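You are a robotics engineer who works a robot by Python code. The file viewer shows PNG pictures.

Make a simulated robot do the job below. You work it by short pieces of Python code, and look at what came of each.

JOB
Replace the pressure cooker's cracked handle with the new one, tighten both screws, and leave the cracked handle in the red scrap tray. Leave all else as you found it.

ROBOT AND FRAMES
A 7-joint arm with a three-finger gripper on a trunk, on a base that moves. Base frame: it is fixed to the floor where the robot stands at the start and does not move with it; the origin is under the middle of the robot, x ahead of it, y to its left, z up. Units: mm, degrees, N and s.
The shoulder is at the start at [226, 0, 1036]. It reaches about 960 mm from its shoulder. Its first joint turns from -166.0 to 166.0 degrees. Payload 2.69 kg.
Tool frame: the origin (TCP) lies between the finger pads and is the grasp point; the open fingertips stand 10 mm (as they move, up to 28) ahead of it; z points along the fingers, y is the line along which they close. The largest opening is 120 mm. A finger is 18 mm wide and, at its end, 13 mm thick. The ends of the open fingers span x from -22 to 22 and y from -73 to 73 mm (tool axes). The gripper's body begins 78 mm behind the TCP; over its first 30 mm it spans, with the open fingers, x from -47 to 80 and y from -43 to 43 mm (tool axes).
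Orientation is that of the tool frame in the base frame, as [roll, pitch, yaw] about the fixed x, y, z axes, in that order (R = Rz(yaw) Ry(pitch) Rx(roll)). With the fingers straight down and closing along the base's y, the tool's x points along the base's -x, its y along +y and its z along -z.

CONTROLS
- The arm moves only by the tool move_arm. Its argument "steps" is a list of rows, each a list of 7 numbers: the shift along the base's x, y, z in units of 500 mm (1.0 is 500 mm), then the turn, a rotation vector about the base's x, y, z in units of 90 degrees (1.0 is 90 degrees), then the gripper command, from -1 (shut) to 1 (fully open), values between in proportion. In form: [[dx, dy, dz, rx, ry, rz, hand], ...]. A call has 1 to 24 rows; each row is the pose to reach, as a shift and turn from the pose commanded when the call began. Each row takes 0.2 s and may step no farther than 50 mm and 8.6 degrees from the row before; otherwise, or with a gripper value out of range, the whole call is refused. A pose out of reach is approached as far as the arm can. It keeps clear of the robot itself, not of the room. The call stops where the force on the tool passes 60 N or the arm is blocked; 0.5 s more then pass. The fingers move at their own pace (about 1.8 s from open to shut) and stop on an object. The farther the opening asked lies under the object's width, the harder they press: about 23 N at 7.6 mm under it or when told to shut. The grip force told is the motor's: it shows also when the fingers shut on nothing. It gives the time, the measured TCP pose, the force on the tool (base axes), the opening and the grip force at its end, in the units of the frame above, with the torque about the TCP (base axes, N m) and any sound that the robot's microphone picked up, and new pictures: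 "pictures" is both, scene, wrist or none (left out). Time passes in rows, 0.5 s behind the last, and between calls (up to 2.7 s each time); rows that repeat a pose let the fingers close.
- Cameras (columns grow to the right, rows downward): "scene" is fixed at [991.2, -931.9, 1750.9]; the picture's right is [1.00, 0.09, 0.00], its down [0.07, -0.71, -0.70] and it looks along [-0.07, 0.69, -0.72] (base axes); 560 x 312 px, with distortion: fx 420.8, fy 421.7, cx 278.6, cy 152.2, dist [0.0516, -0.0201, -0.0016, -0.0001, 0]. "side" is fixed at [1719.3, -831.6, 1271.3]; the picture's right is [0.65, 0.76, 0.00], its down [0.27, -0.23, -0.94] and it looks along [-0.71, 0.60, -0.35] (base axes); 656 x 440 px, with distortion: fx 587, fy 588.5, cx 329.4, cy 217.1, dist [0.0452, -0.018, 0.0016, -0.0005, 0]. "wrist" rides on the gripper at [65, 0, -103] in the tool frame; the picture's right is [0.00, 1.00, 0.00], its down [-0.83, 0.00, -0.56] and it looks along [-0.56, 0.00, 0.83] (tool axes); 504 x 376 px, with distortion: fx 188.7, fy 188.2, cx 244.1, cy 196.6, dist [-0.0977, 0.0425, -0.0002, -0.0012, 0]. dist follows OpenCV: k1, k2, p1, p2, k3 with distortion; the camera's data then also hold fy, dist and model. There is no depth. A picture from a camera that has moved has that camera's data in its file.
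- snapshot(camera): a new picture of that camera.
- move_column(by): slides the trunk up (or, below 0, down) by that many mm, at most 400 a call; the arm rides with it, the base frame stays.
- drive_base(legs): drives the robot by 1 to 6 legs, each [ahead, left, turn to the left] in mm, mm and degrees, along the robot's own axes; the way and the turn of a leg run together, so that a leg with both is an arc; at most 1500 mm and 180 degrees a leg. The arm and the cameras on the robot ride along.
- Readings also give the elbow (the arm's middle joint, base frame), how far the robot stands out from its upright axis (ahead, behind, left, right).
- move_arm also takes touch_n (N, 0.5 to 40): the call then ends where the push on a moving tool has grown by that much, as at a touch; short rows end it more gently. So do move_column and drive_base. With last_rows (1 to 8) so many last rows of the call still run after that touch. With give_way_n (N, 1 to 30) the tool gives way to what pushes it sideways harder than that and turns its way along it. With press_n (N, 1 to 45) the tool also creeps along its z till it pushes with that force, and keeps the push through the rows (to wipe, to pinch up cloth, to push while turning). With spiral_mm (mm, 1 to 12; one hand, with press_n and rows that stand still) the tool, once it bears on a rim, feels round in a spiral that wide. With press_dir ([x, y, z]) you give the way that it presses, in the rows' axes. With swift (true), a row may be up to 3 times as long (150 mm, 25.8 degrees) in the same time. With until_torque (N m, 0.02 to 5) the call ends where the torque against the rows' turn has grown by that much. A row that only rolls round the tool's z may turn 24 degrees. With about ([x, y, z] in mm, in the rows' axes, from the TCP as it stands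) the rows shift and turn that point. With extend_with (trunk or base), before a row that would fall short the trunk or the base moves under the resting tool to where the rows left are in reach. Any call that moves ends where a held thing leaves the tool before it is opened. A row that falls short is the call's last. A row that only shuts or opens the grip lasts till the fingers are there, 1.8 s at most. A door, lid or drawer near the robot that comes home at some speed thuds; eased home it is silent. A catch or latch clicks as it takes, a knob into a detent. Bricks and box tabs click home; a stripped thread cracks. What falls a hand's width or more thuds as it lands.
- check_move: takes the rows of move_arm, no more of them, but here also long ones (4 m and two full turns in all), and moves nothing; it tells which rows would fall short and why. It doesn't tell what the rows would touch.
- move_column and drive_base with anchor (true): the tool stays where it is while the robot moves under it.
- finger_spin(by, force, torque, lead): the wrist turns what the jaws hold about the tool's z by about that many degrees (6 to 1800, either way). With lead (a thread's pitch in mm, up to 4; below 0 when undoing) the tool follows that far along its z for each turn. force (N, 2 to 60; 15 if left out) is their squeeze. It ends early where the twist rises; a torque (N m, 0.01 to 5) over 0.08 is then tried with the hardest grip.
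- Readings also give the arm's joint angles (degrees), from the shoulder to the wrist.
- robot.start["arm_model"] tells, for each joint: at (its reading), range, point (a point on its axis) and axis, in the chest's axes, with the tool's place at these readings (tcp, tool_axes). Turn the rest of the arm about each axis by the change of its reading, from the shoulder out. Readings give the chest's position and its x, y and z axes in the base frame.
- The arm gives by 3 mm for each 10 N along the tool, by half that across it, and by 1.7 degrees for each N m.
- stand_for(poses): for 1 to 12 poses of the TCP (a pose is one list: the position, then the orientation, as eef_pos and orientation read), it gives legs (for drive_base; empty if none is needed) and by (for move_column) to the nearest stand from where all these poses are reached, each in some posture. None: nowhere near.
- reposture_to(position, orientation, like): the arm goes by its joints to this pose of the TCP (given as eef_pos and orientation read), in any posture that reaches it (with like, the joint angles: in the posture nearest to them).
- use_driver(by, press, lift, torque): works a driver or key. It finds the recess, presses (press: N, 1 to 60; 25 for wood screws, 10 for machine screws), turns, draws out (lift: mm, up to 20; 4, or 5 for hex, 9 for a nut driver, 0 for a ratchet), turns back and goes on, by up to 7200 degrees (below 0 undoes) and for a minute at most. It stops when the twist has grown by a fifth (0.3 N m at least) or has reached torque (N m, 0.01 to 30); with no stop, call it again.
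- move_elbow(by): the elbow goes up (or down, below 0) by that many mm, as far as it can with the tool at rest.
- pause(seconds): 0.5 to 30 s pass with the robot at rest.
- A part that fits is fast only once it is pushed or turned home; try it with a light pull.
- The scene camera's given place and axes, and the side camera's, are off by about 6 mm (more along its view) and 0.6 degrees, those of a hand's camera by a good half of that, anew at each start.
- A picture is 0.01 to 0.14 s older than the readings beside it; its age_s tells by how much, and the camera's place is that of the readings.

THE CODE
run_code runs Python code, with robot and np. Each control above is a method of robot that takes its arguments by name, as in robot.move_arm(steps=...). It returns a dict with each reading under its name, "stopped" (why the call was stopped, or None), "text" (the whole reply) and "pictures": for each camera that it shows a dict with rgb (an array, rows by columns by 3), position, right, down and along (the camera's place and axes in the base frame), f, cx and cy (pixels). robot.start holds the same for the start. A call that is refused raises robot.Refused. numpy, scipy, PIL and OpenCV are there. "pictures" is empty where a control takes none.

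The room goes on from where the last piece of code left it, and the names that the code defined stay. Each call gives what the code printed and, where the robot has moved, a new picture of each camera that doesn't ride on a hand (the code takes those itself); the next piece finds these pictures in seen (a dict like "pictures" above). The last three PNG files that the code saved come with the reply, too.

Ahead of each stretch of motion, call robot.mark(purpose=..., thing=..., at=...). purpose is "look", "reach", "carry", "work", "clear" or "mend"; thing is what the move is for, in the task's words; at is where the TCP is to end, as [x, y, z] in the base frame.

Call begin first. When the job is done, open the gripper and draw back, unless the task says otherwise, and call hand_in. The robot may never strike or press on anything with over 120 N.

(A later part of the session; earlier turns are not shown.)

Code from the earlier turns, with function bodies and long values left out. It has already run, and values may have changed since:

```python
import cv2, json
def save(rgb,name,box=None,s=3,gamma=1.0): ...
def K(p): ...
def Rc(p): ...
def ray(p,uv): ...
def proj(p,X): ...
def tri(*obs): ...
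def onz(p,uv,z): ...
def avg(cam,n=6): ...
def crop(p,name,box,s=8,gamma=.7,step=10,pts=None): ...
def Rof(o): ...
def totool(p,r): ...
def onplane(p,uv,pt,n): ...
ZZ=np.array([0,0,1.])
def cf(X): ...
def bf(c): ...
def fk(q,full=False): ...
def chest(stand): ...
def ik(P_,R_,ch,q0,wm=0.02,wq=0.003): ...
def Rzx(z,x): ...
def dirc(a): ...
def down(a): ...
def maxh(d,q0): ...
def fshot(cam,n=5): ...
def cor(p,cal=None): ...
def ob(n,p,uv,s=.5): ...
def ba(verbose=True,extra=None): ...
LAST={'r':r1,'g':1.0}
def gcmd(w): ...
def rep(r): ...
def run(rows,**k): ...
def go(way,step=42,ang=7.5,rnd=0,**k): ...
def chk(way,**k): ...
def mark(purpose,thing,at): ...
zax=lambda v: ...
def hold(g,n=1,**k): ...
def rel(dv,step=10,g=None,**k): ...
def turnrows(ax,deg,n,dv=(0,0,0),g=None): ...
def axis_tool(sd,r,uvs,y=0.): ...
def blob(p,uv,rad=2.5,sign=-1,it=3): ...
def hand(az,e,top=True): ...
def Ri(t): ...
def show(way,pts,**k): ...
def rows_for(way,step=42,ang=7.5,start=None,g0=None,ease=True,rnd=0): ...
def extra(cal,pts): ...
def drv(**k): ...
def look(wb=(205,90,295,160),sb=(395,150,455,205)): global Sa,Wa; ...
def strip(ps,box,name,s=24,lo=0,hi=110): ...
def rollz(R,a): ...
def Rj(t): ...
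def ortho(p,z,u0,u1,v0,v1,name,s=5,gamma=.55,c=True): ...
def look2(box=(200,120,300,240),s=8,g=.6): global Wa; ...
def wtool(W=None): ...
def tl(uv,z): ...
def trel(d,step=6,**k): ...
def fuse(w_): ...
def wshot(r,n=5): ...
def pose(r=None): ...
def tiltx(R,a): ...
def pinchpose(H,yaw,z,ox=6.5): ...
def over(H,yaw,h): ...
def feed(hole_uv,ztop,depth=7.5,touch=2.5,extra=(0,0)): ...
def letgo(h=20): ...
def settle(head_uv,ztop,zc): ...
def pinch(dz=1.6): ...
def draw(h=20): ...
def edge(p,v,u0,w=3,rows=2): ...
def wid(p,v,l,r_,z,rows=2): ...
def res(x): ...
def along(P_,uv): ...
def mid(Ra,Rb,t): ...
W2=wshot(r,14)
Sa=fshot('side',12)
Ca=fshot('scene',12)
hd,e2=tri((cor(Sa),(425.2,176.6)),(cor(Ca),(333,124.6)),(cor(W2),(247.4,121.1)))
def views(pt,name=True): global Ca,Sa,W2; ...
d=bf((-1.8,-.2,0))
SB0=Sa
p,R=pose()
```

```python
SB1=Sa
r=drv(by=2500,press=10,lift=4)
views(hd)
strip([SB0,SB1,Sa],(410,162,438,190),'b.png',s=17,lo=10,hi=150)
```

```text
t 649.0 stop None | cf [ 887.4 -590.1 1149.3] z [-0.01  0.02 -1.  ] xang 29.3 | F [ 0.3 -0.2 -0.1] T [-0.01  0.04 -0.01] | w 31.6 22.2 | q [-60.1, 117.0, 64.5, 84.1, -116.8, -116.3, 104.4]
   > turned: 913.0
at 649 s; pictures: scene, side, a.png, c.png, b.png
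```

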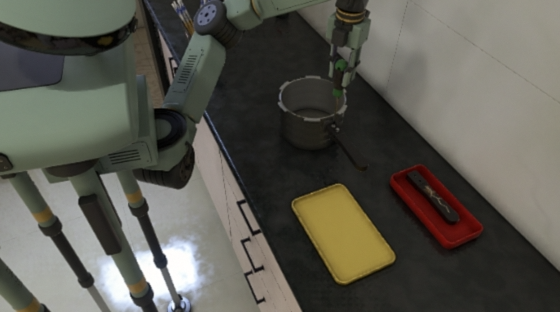

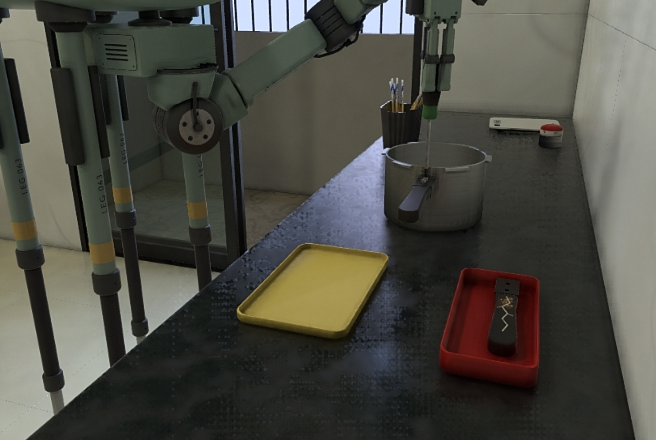

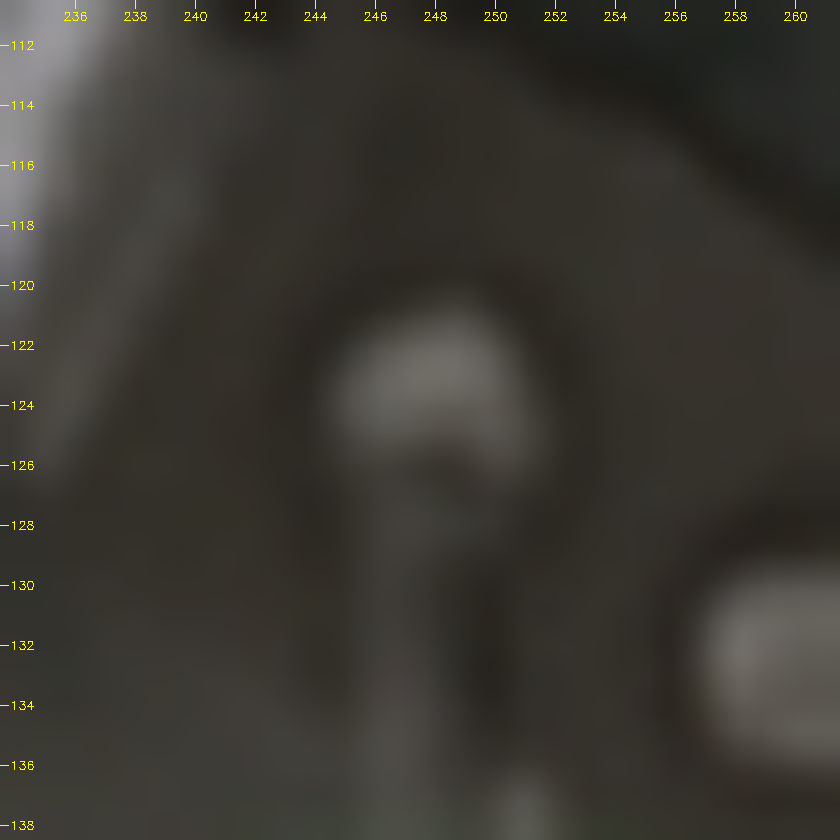

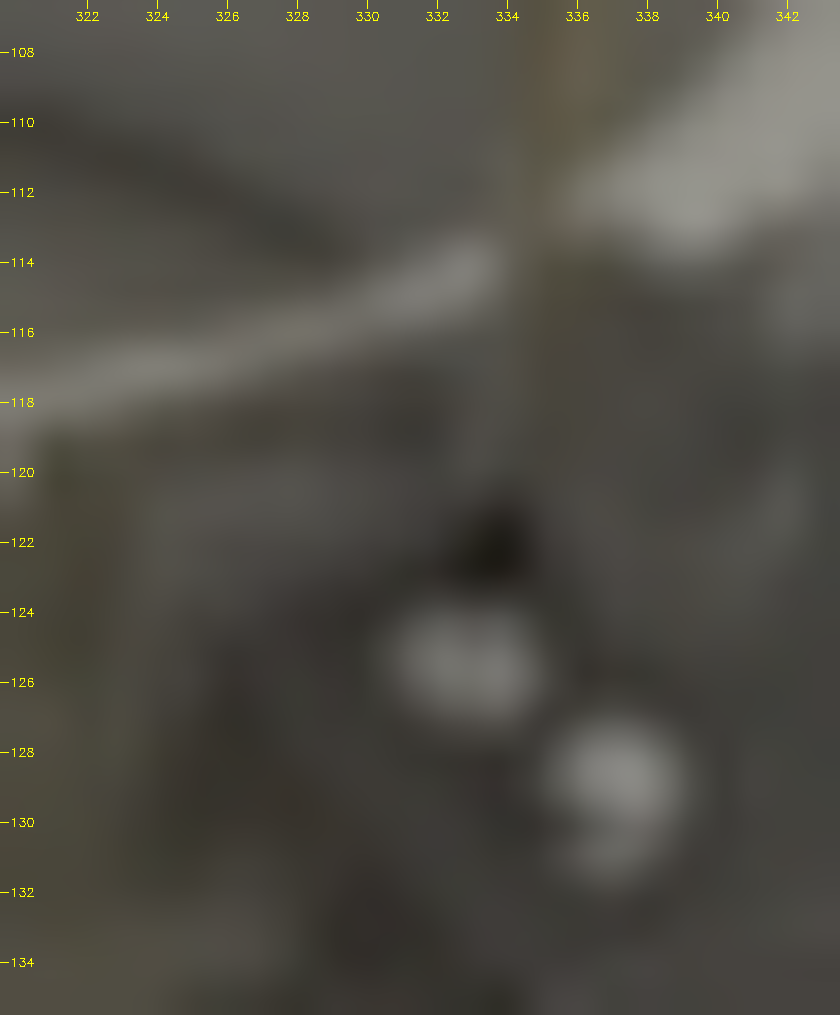

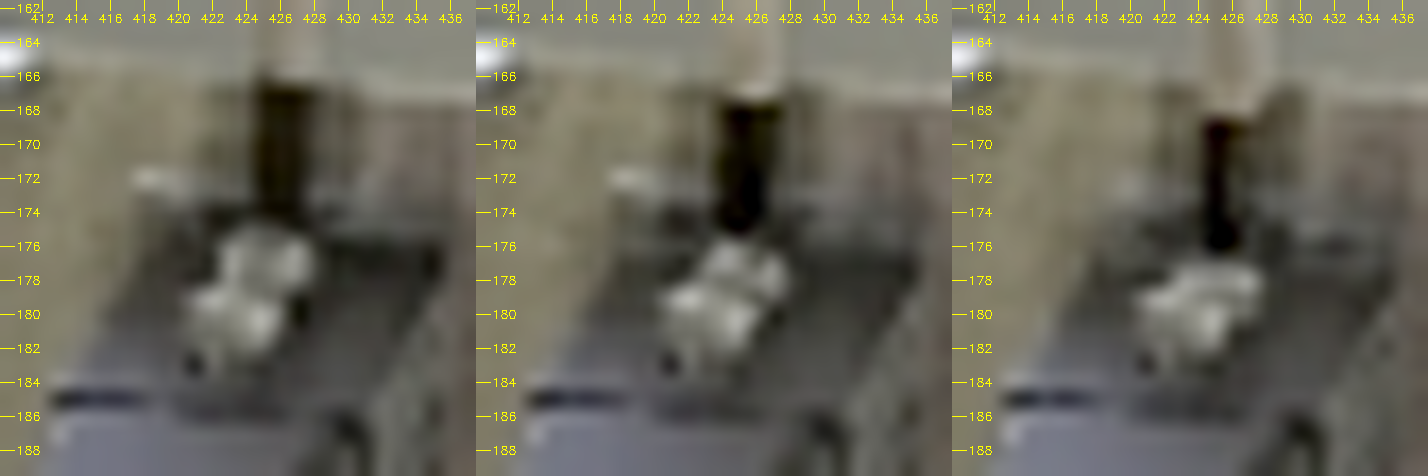

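```python
SB2=Sa
r=drv(by=1500,press=10,lift=4)
views(hd)
strip([SB1,SB2,Sa],(410,162,438,190),'b.png',s=17,lo=10,hi=150)
```

```text
t 667.7 stop the twist has grown | cf [ 887.9 -590.3 1142.3] z [-0.01  0.01 -1.  ] xang 104.2 | F [-0.3  0.3  0.8] T [0.01 0.04 0.02] | w 31.6 22.2 | q [-60.4, 116.1, 64.2, 84.8, -116.8, -116.1, 29.0]
   > turned: 291.0
   > stopped: the twist has grown
at 668 s; pictures: scene, side, a.png, c.png, b.png
```

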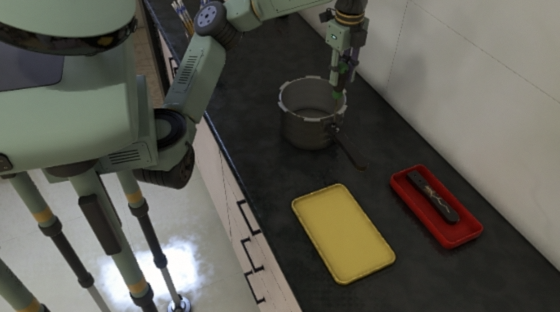

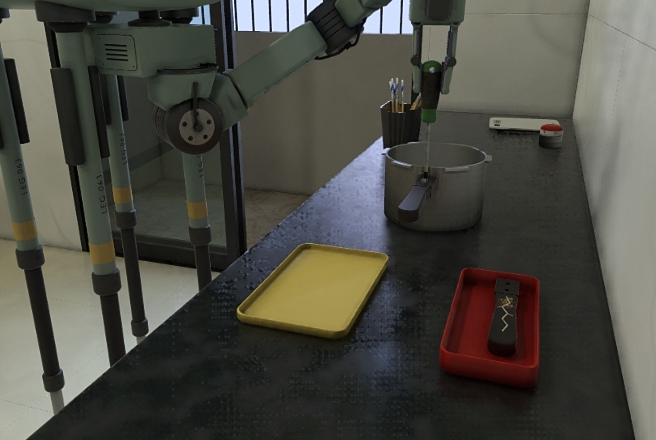

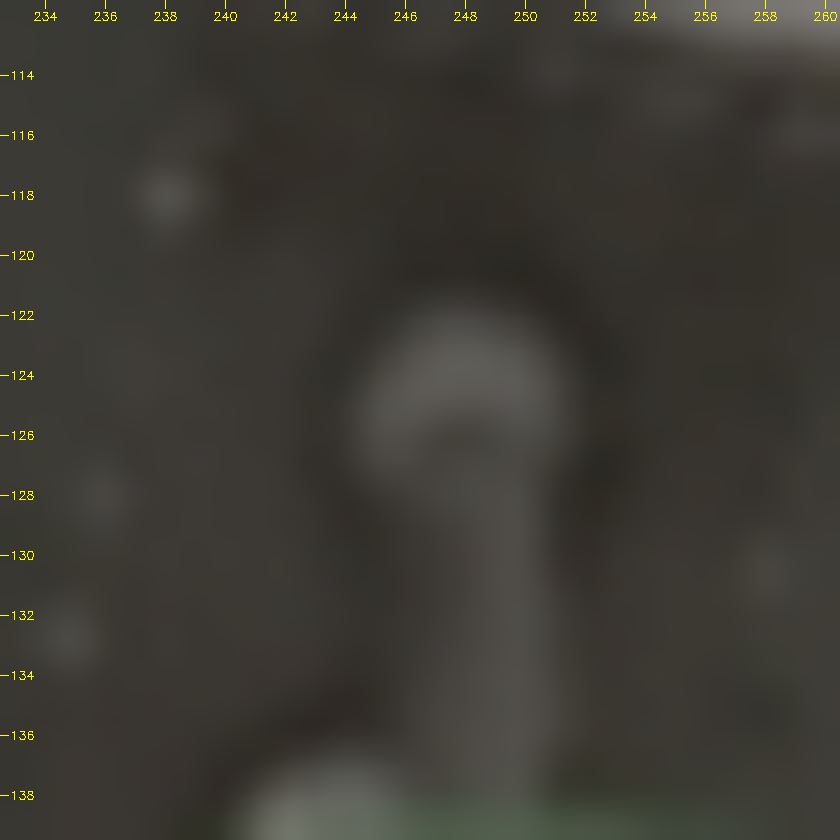

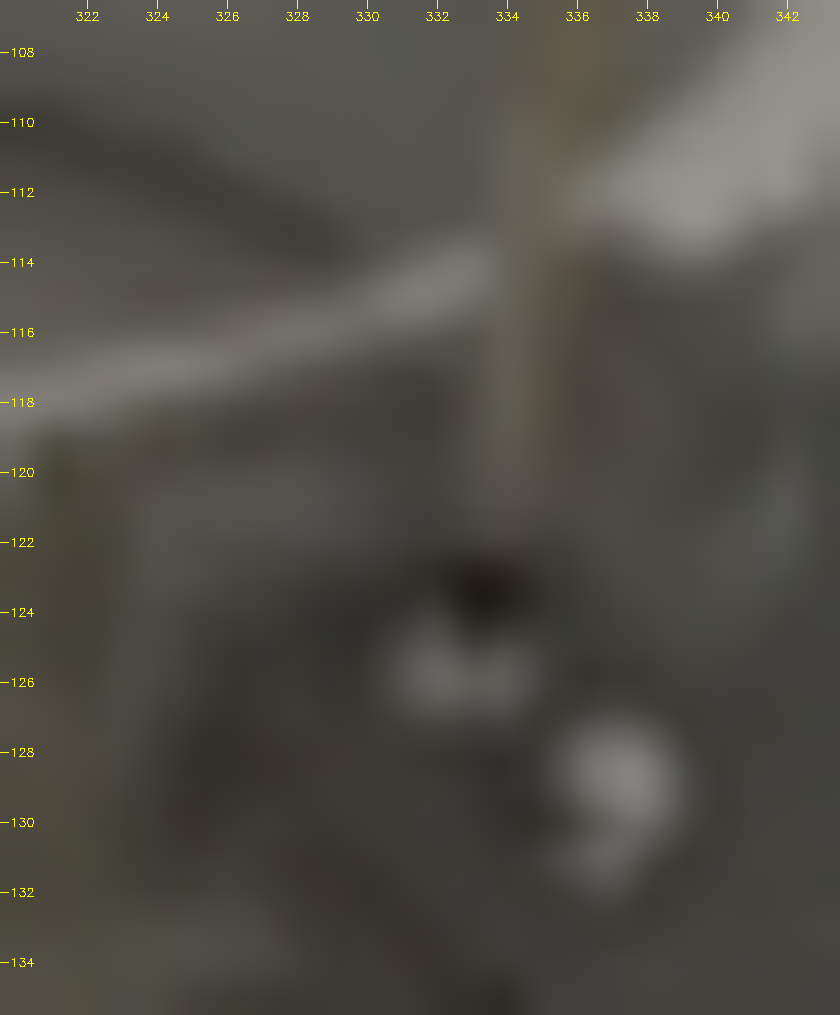

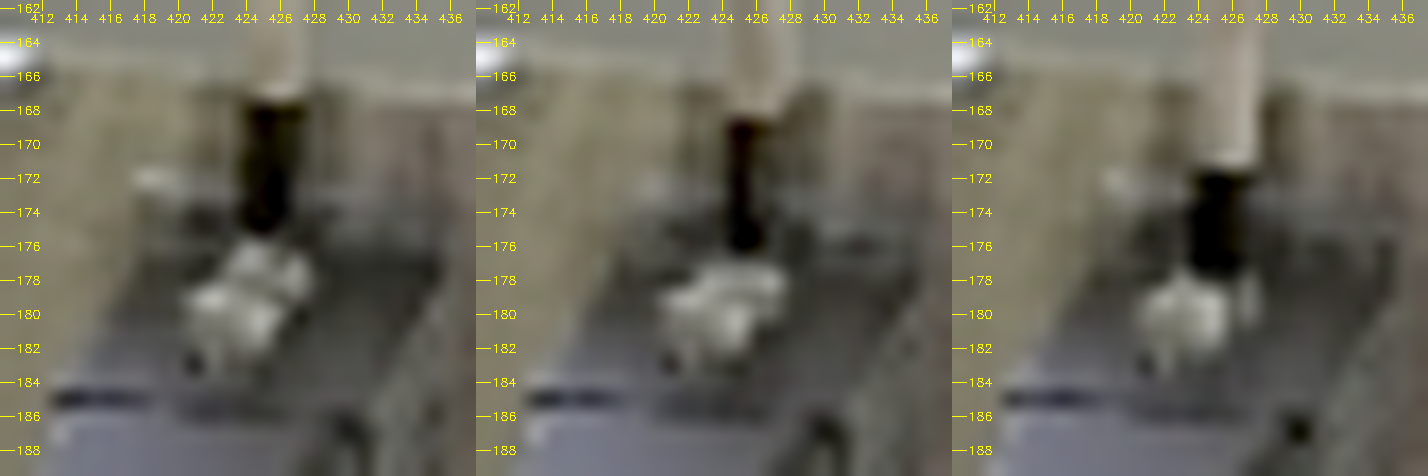

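```python
SB3=Sa;CB3=Ca
p,R=pose();ax=R[:,2];tipv=R@np.array([-.4,2.,181.])
rows=[[0,0,0,0,0,0,-1]]*4+[[0,0,0]+list(ax*1.5*(i+1)/90)+[-1] for i in range(20)]
r=run(rows,press_n=10,until_torque=.48,about=[float(x) for x in tipv])
Sa=fshot('side',12);Ca=fshot('scene',12)
strip([SB3,Sa],(380,140,495,235),'b.png',s=6,lo=10,hi=150)
```

```text
t 674.1 stop None | cf [ 887.  -588.5 1142.5] z [-0.    0.01 -1.  ] xang 74.8 | F [ 0.3 -0.6 10.2] T [ 0.03 -0.03  0.29] | w 31.6 22.1 | q [-60.5, 115.3, 63.3, 85.5, -115.9, -116.4, 57.8]
   > joints allow a turn about the tool's z of: [110.0, -230.0]
at 674 s; pictures: scene, side, b.png
```

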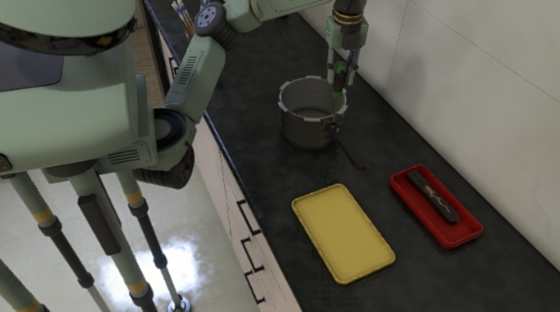

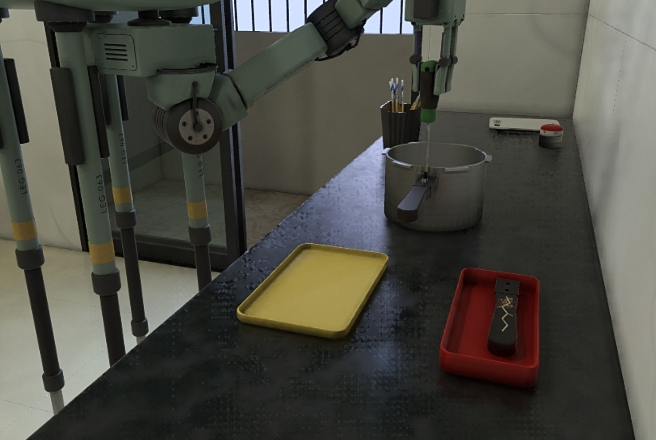

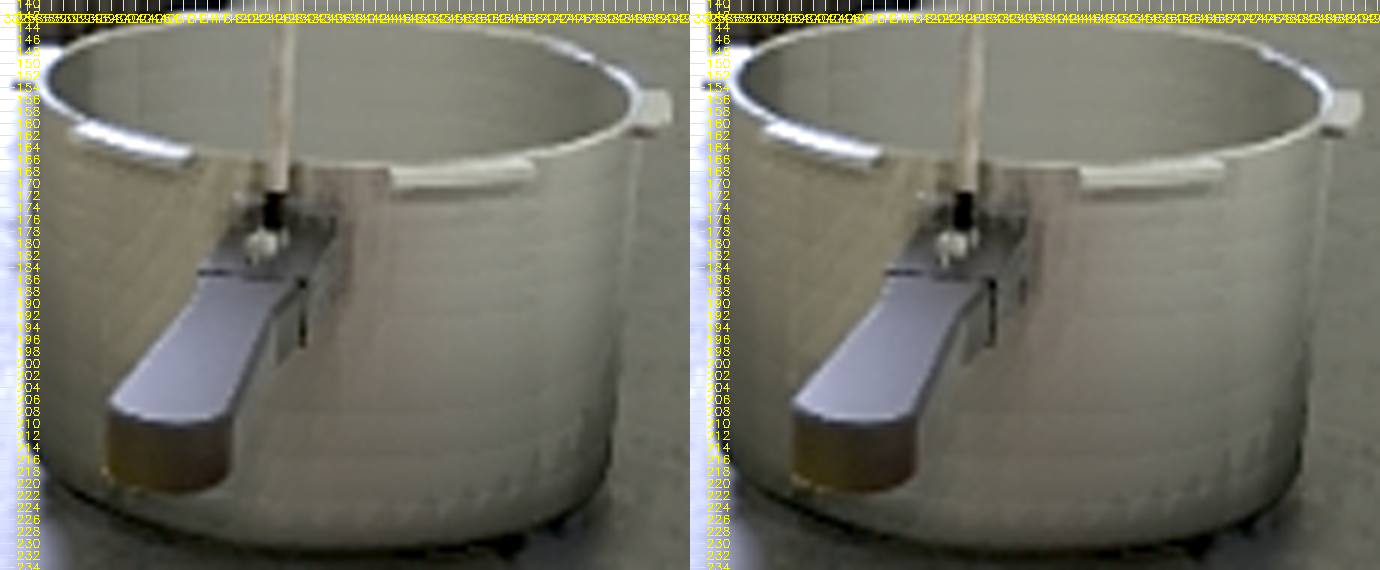

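```python
WB3=W2;W3=wshot(LAST['r'],12)
strip([WB3,W3],(215,110,285,240),'a.png',s=7,lo=5,hi=130)
strip([CB3,Ca],(270,70,375,175),'b.png',s=7,lo=5,hi=130)
print(LAST['r']['text'])
```

```text
t: 674.1
eef_pos: [1063.0, -55.0, 1142.5]
orientation: [-179.7, -0.3, 105.4]
ft_force: [0.6, -0.4, 10.2]
wrist_torque: [0.04, -0.01, 0.29]
grip_width: 31.6
grip_force: 22.1
joint angles: [-60.5, 115.3, 63.3, 85.5, -115.9, -116.4, 57.8]
elbow: [754.0, 5.2, 1203.6]
joints allow a turn about the tool's z of: [110.0, -230.0]
trunk travel left (down, up): [-615.0, -1.0]
robot x, y, heading: [457.6, -387.1, 20.4]
stands out: [733.0, 306.0, 331.0, 306.0]
chest position: [575.9, -340.4, 1036.9]
chest axes: [[0.9367, 0.3502, 0.0008], [-0.3502, 0.9367, 0.0002], [-0.0006, -0.0005, 1.0]]
at 674 s; pictures: a.png, b.png
```

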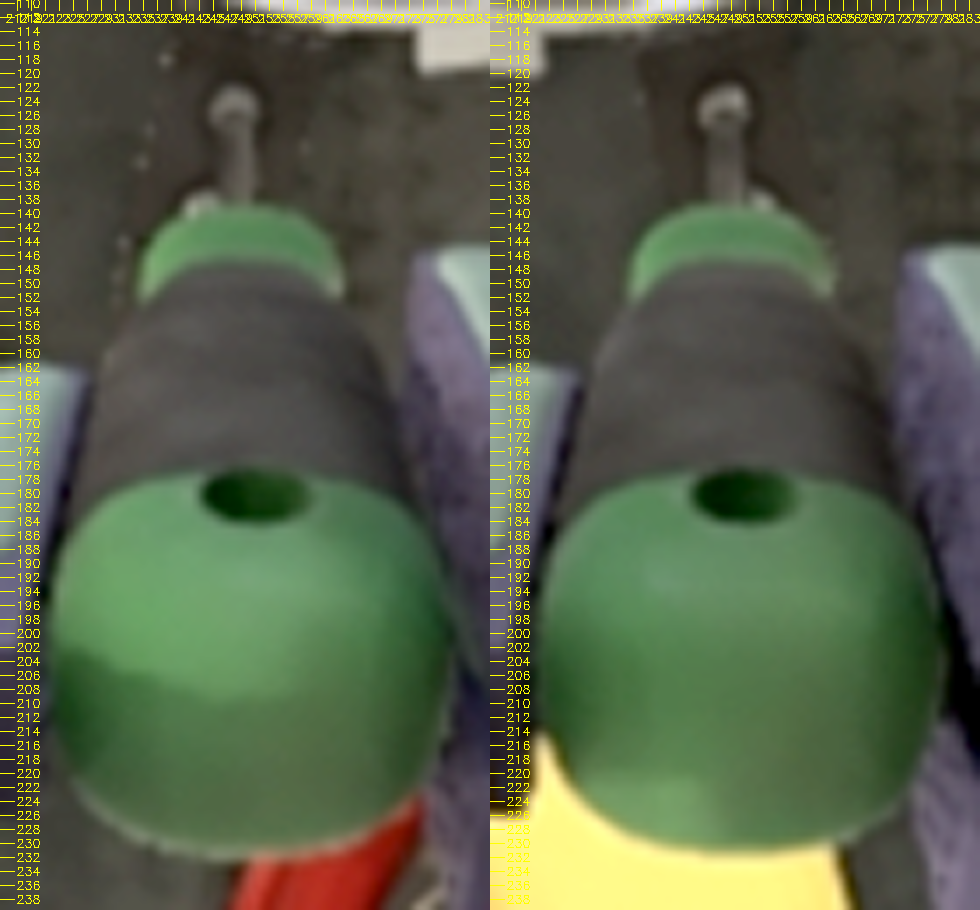

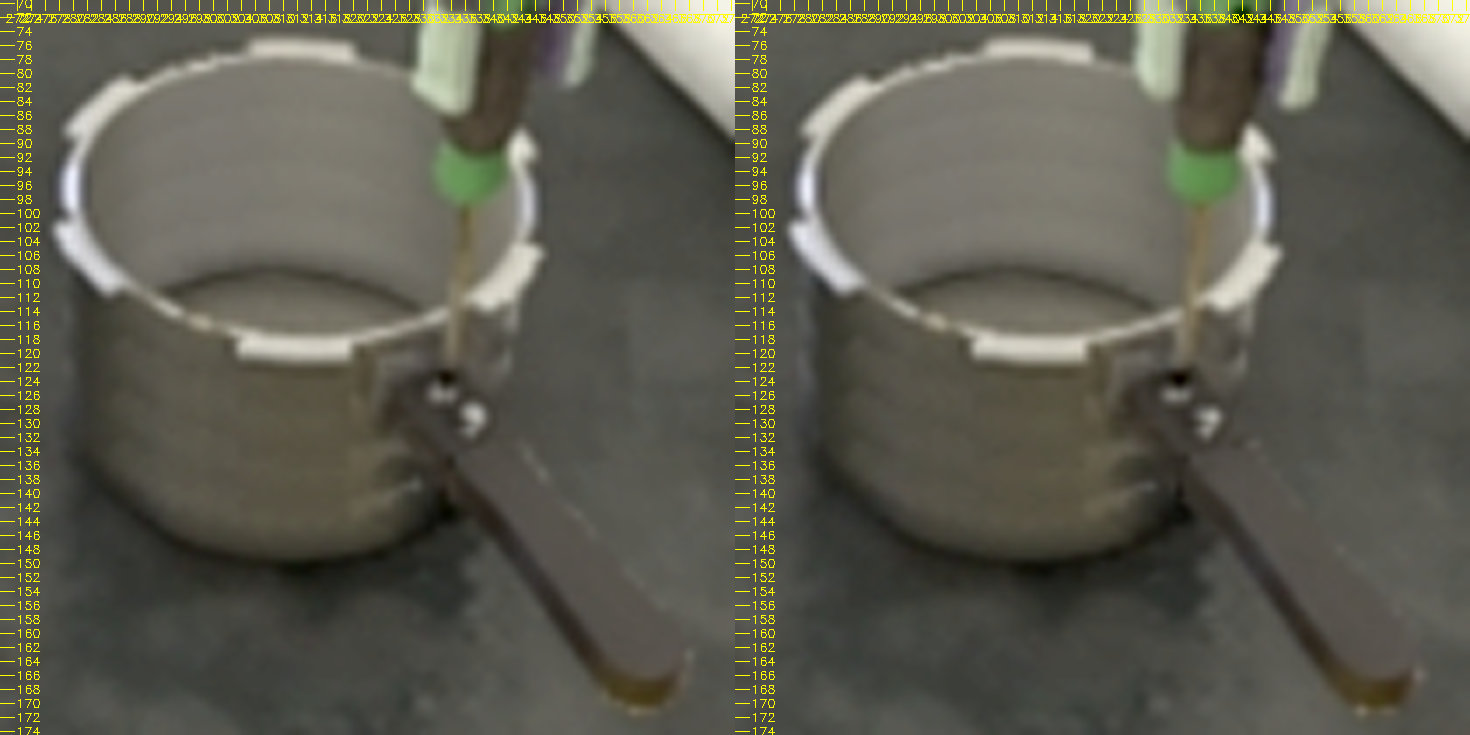

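```python
SB4=Sa;CB4=Ca
p,R=pose();ax=R[:,2];tipv=R@np.array([-.4,2.,181.])
rows=[[0,0,0]+list(ax*1.2*(i+1)/90)+[-1] for i in range(7)]
r=run(rows,press_n=10,until_torque=.22,about=[float(x) for x in tipv])
Sa=fshot('side',12);Ca=fshot('scene',12)
strip([SB4,Sa],(380,140,495,235),'b.png',s=6,lo=10,hi=150)
def shift(A_,B_,box):
    a=A_['rgb'][box[1]:box[3],box[0]:box[2]].astype(np.float32).mean(2);b=B_['rgb'][box[1]:box[3],box[0]:box[2]].astype(np.float32).mean(2)
    M=np.eye(2,3,dtype=np.float32);cv2.findTransformECC(a,b,M,cv2.MOTION_TRANSLATION,(3,200,1e-6),None,1);return M[:,2].round(2)
for A_,B_ in ((SB3,SB4),(SB4,Sa)): print(shift(A_,B_,(392,198,424,226)),shift(A_,B_,(465,146,496,175)))
```

```text
t 676.6 stop None | cf [ 887.4 -588.1 1142.5] z [-0.01  0.01 -1.  ] xang 66.7 | F [0.4 0.7 8.6] T [-0.    0.06  0.37] | w 31.6 21.9 | q [-60.4, 115.3, 63.3, 85.4, -116.0, -116.5, 66.0]
   > joints allow a turn about the tool's z of: [100.0, -240.0]
[-0.73 -0.01] [0.18 0.02]
[-0.17 -0.12] [0.13 0.05]
at 677 s; pictures: scene, side, b.png
```

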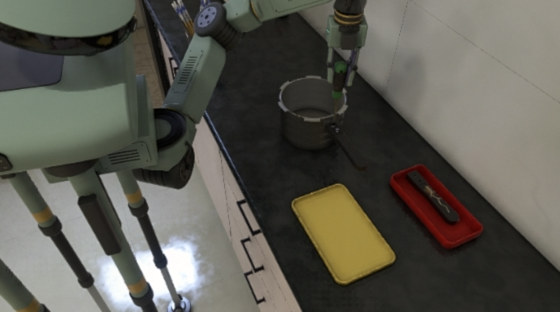

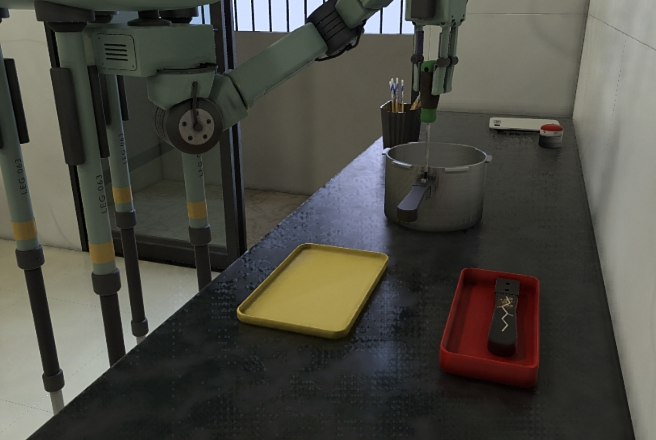

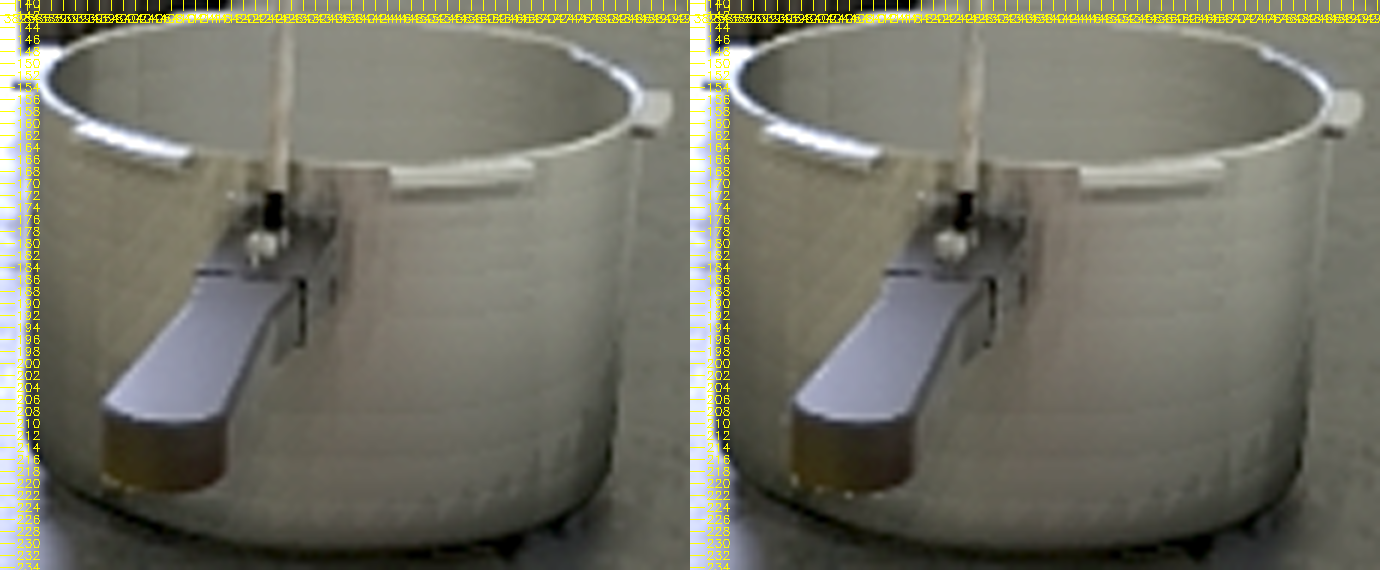

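```python
SB5=Sa
p,R=pose();ax=R[:,2];tipv=R@np.array([-.4,2.,181.])
rows=[[0,0,0]+list(ax*1.5*(i+1)/90)+[-1] for i in range(14)]
r=run(rows,press_n=10,until_torque=.22,about=[float(x) for x in tipv])
Sa=fshot('side',12);Ca=fshot('scene',12)
strip([SB5,Sa],(380,140,495,235),'b.png',s=6,lo=10,hi=150)
for A_,B_ in ((SB5,Sa),): print(shift(A_,B_,(392,198,424,226)),shift(A_,B_,(465,146,496,175)))
```

```text
t 679.9 stop None | cf [ 888.  -589.5 1143. ] z [-0.01  0.01 -1.  ] xang 45.4 | F [-1.3 -0.3  8.6] T [0.02 0.17 0.4 ] | w 31.6 22.1 | q [-60.2, 115.5, 63.8, 84.8, -116.3, -116.6, 87.6]
   > joints allow a turn about the tool's z of: [80.0, -260.0]
[-4.2  -0.51] [1.51 0.23]
at 680 s; pictures: scene, side, b.png
```

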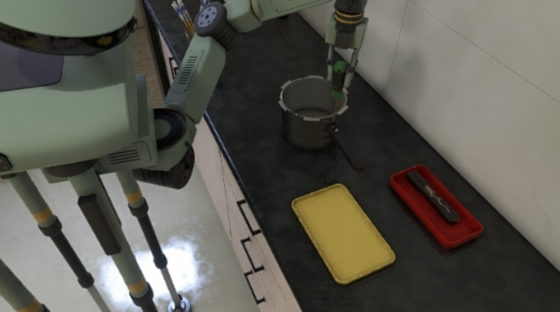

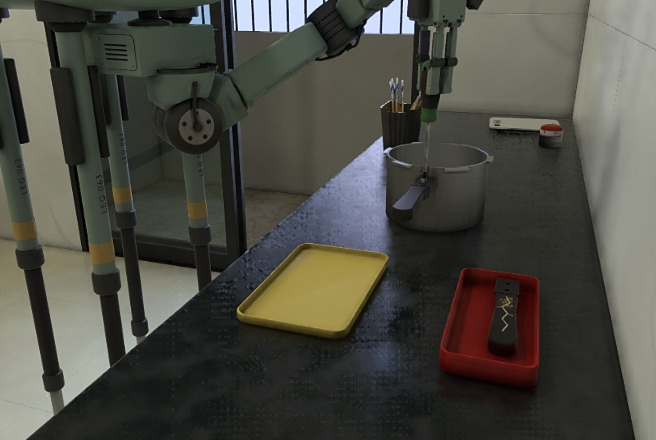

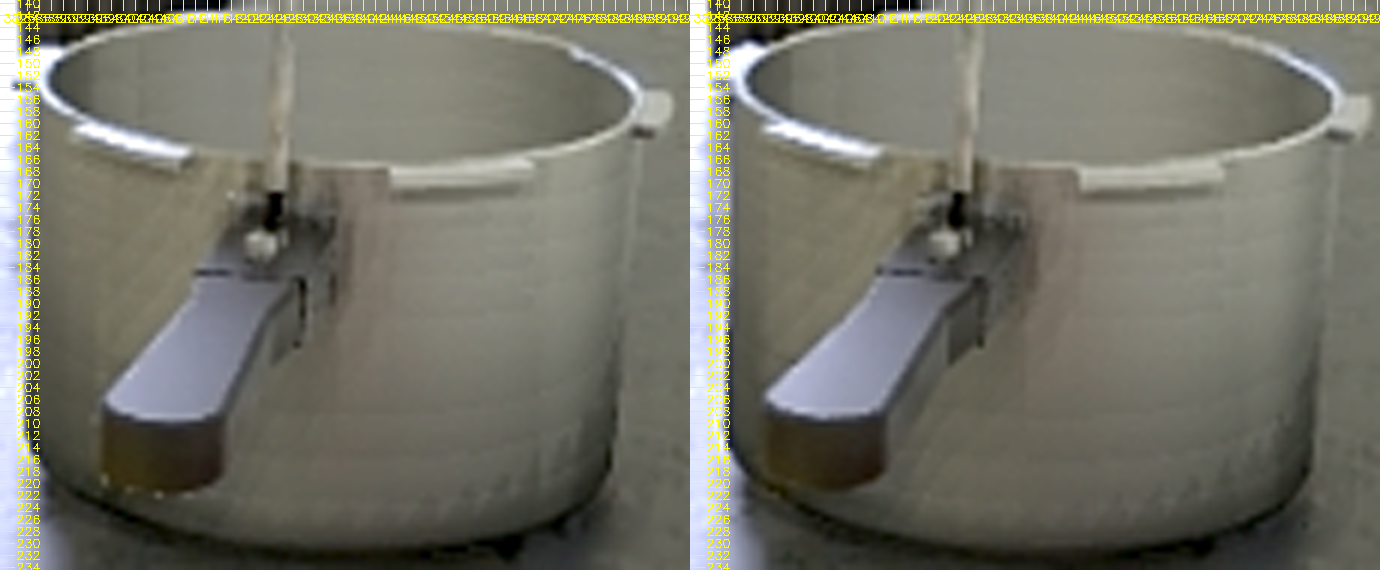

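```python
p,R=pose();ax=R[:,2]
hd2,e2=tri((cor(Sa),blob(Sa,(422.3,180.2),3,+1)),(cor(Ca),blob(Ca,(336.8,128.8),2.2,+1)));print(cf(hd2),e2)
TIPD=np.array([-.4,2.,181.])
mark('carry','screwdriver to the rear screw',hd2+ZZ*187)
r=run([list(ZZ*z/500)+list(-ax*a/90)+[-1] for z,a in ((1,2.5),(4,4),(9,4),(15,4))])
Rn=down(60);T=hd2.copy();T[2]=967.5+7;T=T-Rn@TIPD
p,R=pose()
r=go([(p+(T-p)*np.array([.6,.6,0])+ZZ*2,Rn,-1),(T,Rn,-1)],step=12)
views(hd2)
```

```text
[ 885.84 -612.18  966.5 ] [0.5, 0.5]
t 681.1 stop None | cf [ 889.4 -588.1 1153. ] z [-0.01  0.01 -1.  ] xang 48.5 | F [ 0.3  0.1 -1.5] T [ 0.03 -0.02 -0.05] | w 31.6 21.9 | q [-60.5, 118.3, 65.7, 82.7, -118.3, -115.7, 86.5]
   > joints allow a turn about the tool's z of: [80.0, -260.0]
t 682.1 stop None | cf [ 882.3 -610.2 1156. ] z [ 0. -0. -1.] xang 60.3 | F [-0.4  0.  -0.8] T [0.03 0.02 0.01] | w 31.6 21.9 | q [-60.3, 120.7, 66.6, 84.6, -121.0, -112.7, 72.4]
   > joints allow a turn about the tool's z of: [100.0, -240.0]
at 682 s; pictures: scene, side, a.png, b.png, c.png
```

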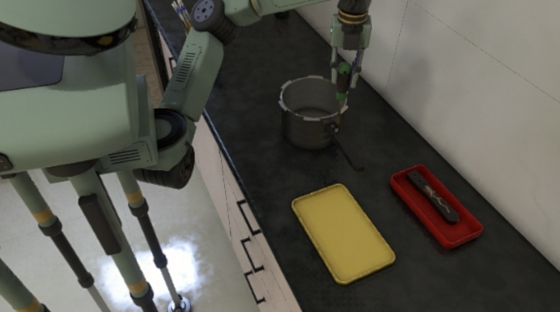

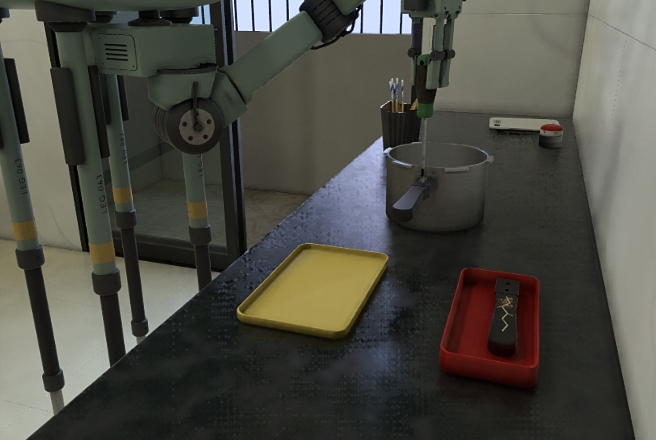

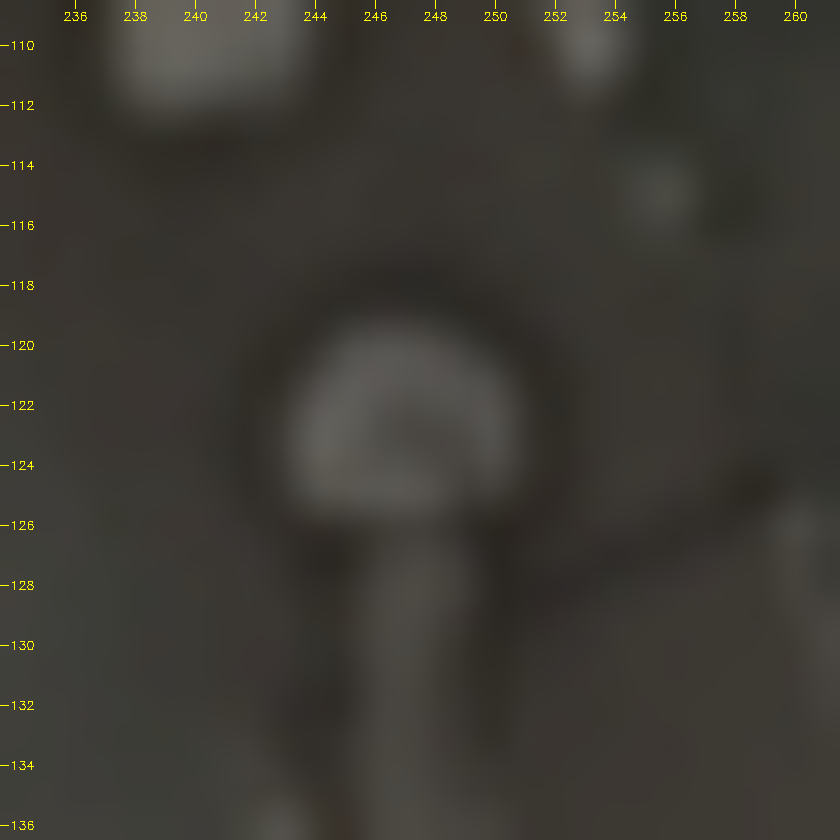

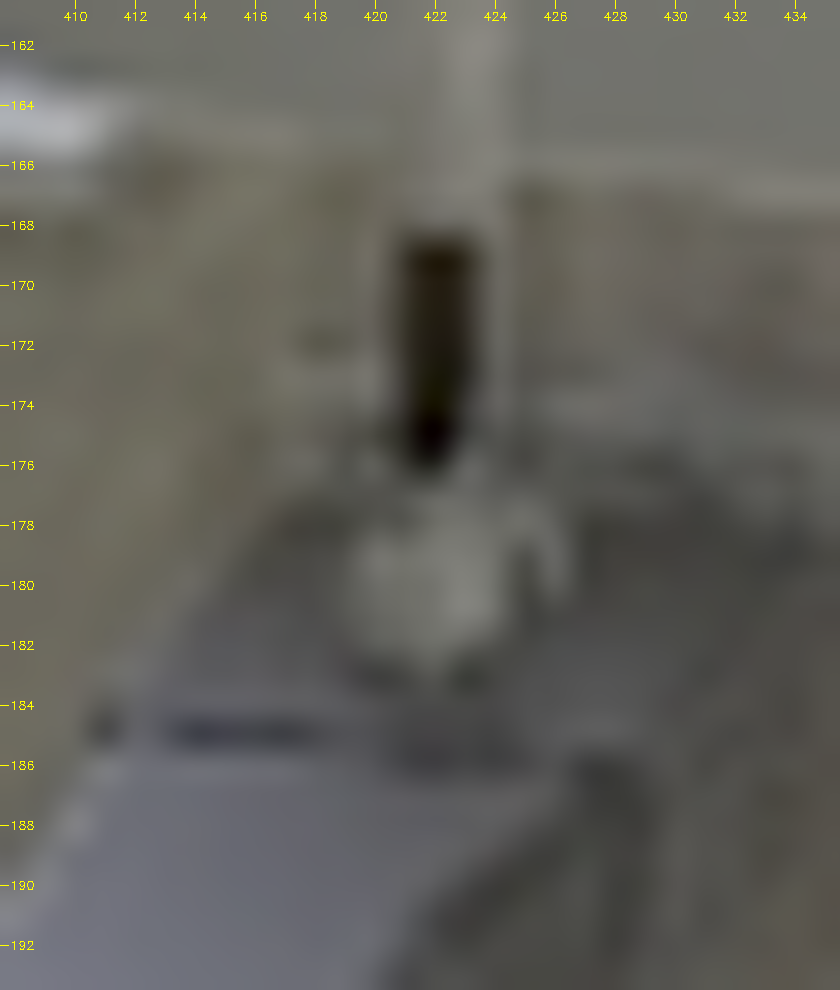

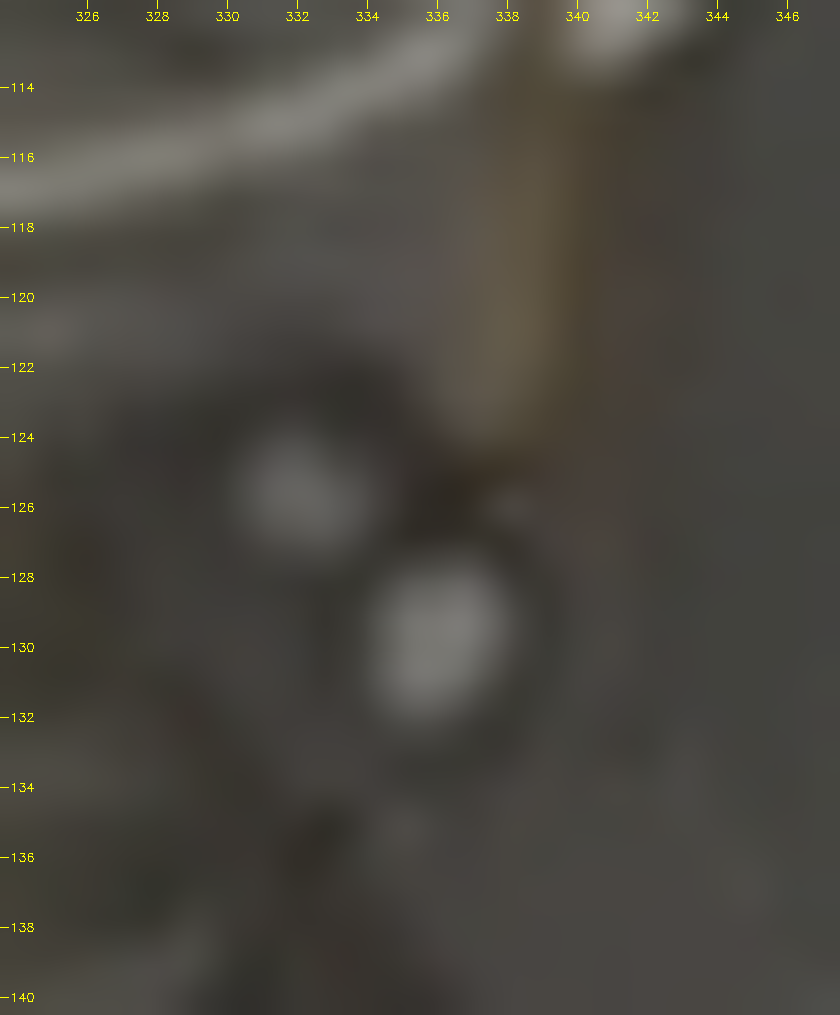

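```python
d=bf((0.1,2.5,-2))
r=run([list(d/500)+[0,0,0,-1]]*2,touch_n=3)
views(hd2)
```

```text
t 682.9 stop None | cf [ 883.8 -608.8 1154. ] z [ 0. -0. -1.] xang 60.1 | F [-0.2  0.1 -0.4] T [-0.01 -0.02  0.04] | w 31.6 21.7 | q [-60.7, 120.4, 66.5, 84.8, -120.8, -112.7, 72.7]
   > joints allow a turn about the tool's z of: [100.0, -240.0]
at 683 s; pictures: scene, side, a.png, b.png, c.png
```

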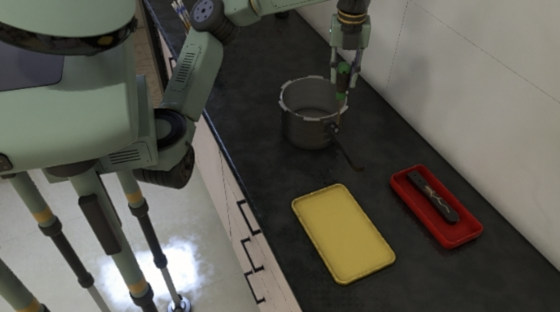

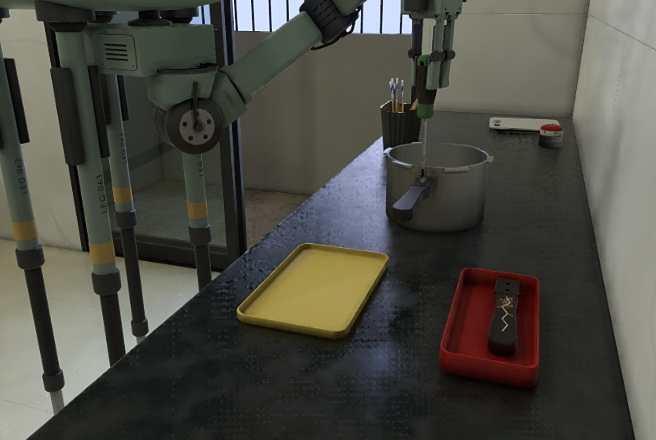

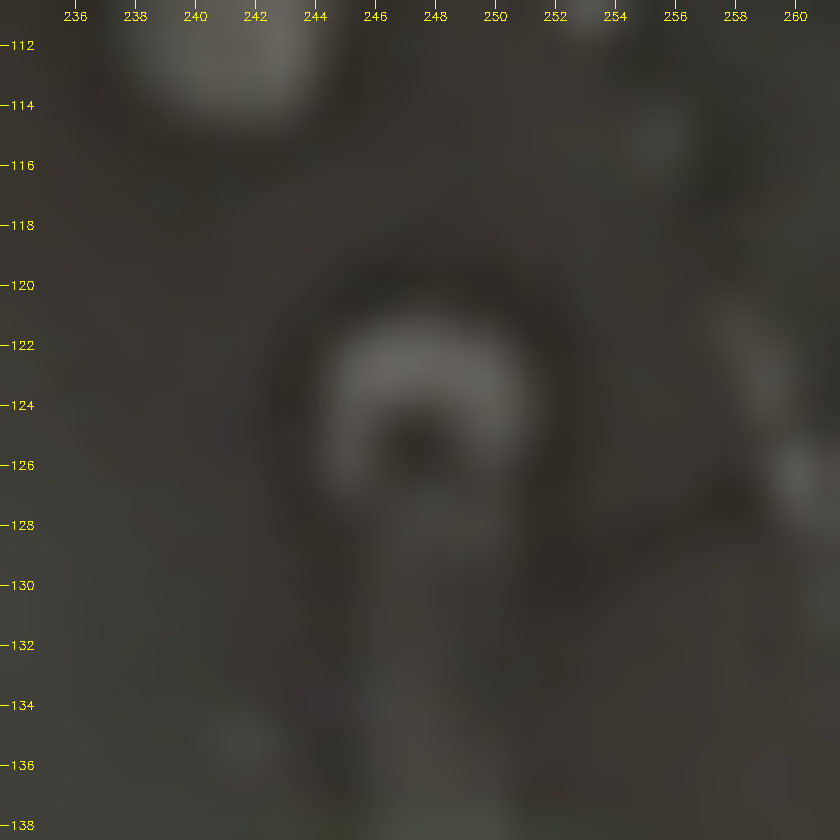

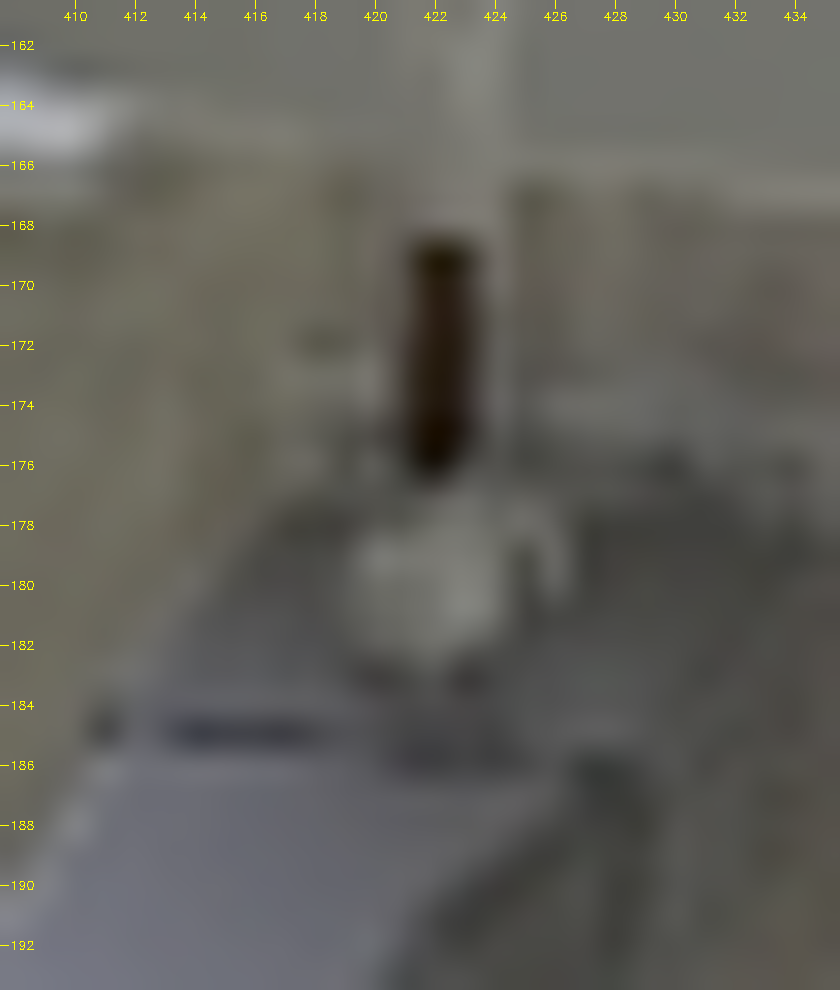

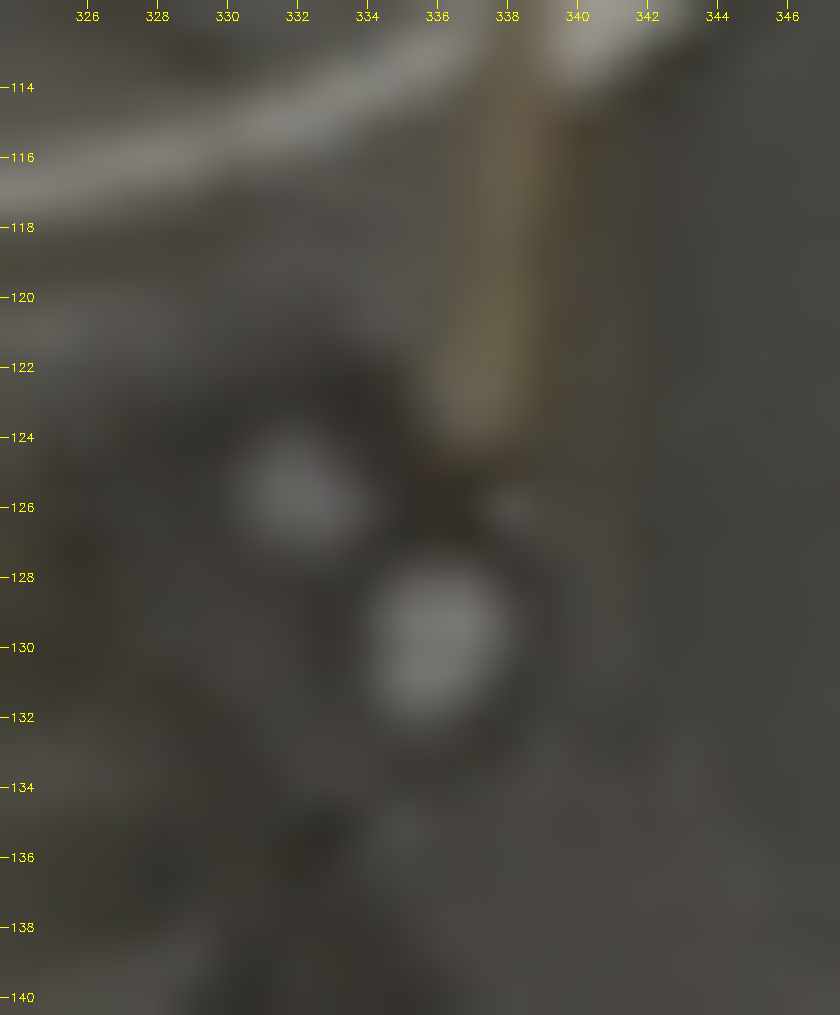

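```python
SC0_=Sa
p,R=pose()
mark('work','tighten the rear screw',p-ZZ*10)
r=drv(by=2500,press=10,lift=4)
views(hd2)
strip([SC0_,Sa],(406,162,438,192),'b.png',s=20,lo=10,hi=150)
print(shift(SC0_,Sa,(388,198,420,226)),shift(SC0_,Sa,(465,146,496,175)))
```

```text
t 734.5 stop None | cf [ 885.3 -610.8 1150.3] z [-0.    0.01 -1.  ] xang 5.9 | F [0.2 0.3 0.4] T [0. 0. 0.] | w 31.6 21.9 | q [-57.9, 116.9, 63.9, 84.6, -116.8, -116.3, 124.7]
   > turned: 818.0
[0.12 0.01] [-0.03 -0.03]
at 735 s; pictures: scene, side, a.png, c.png, b.png
```

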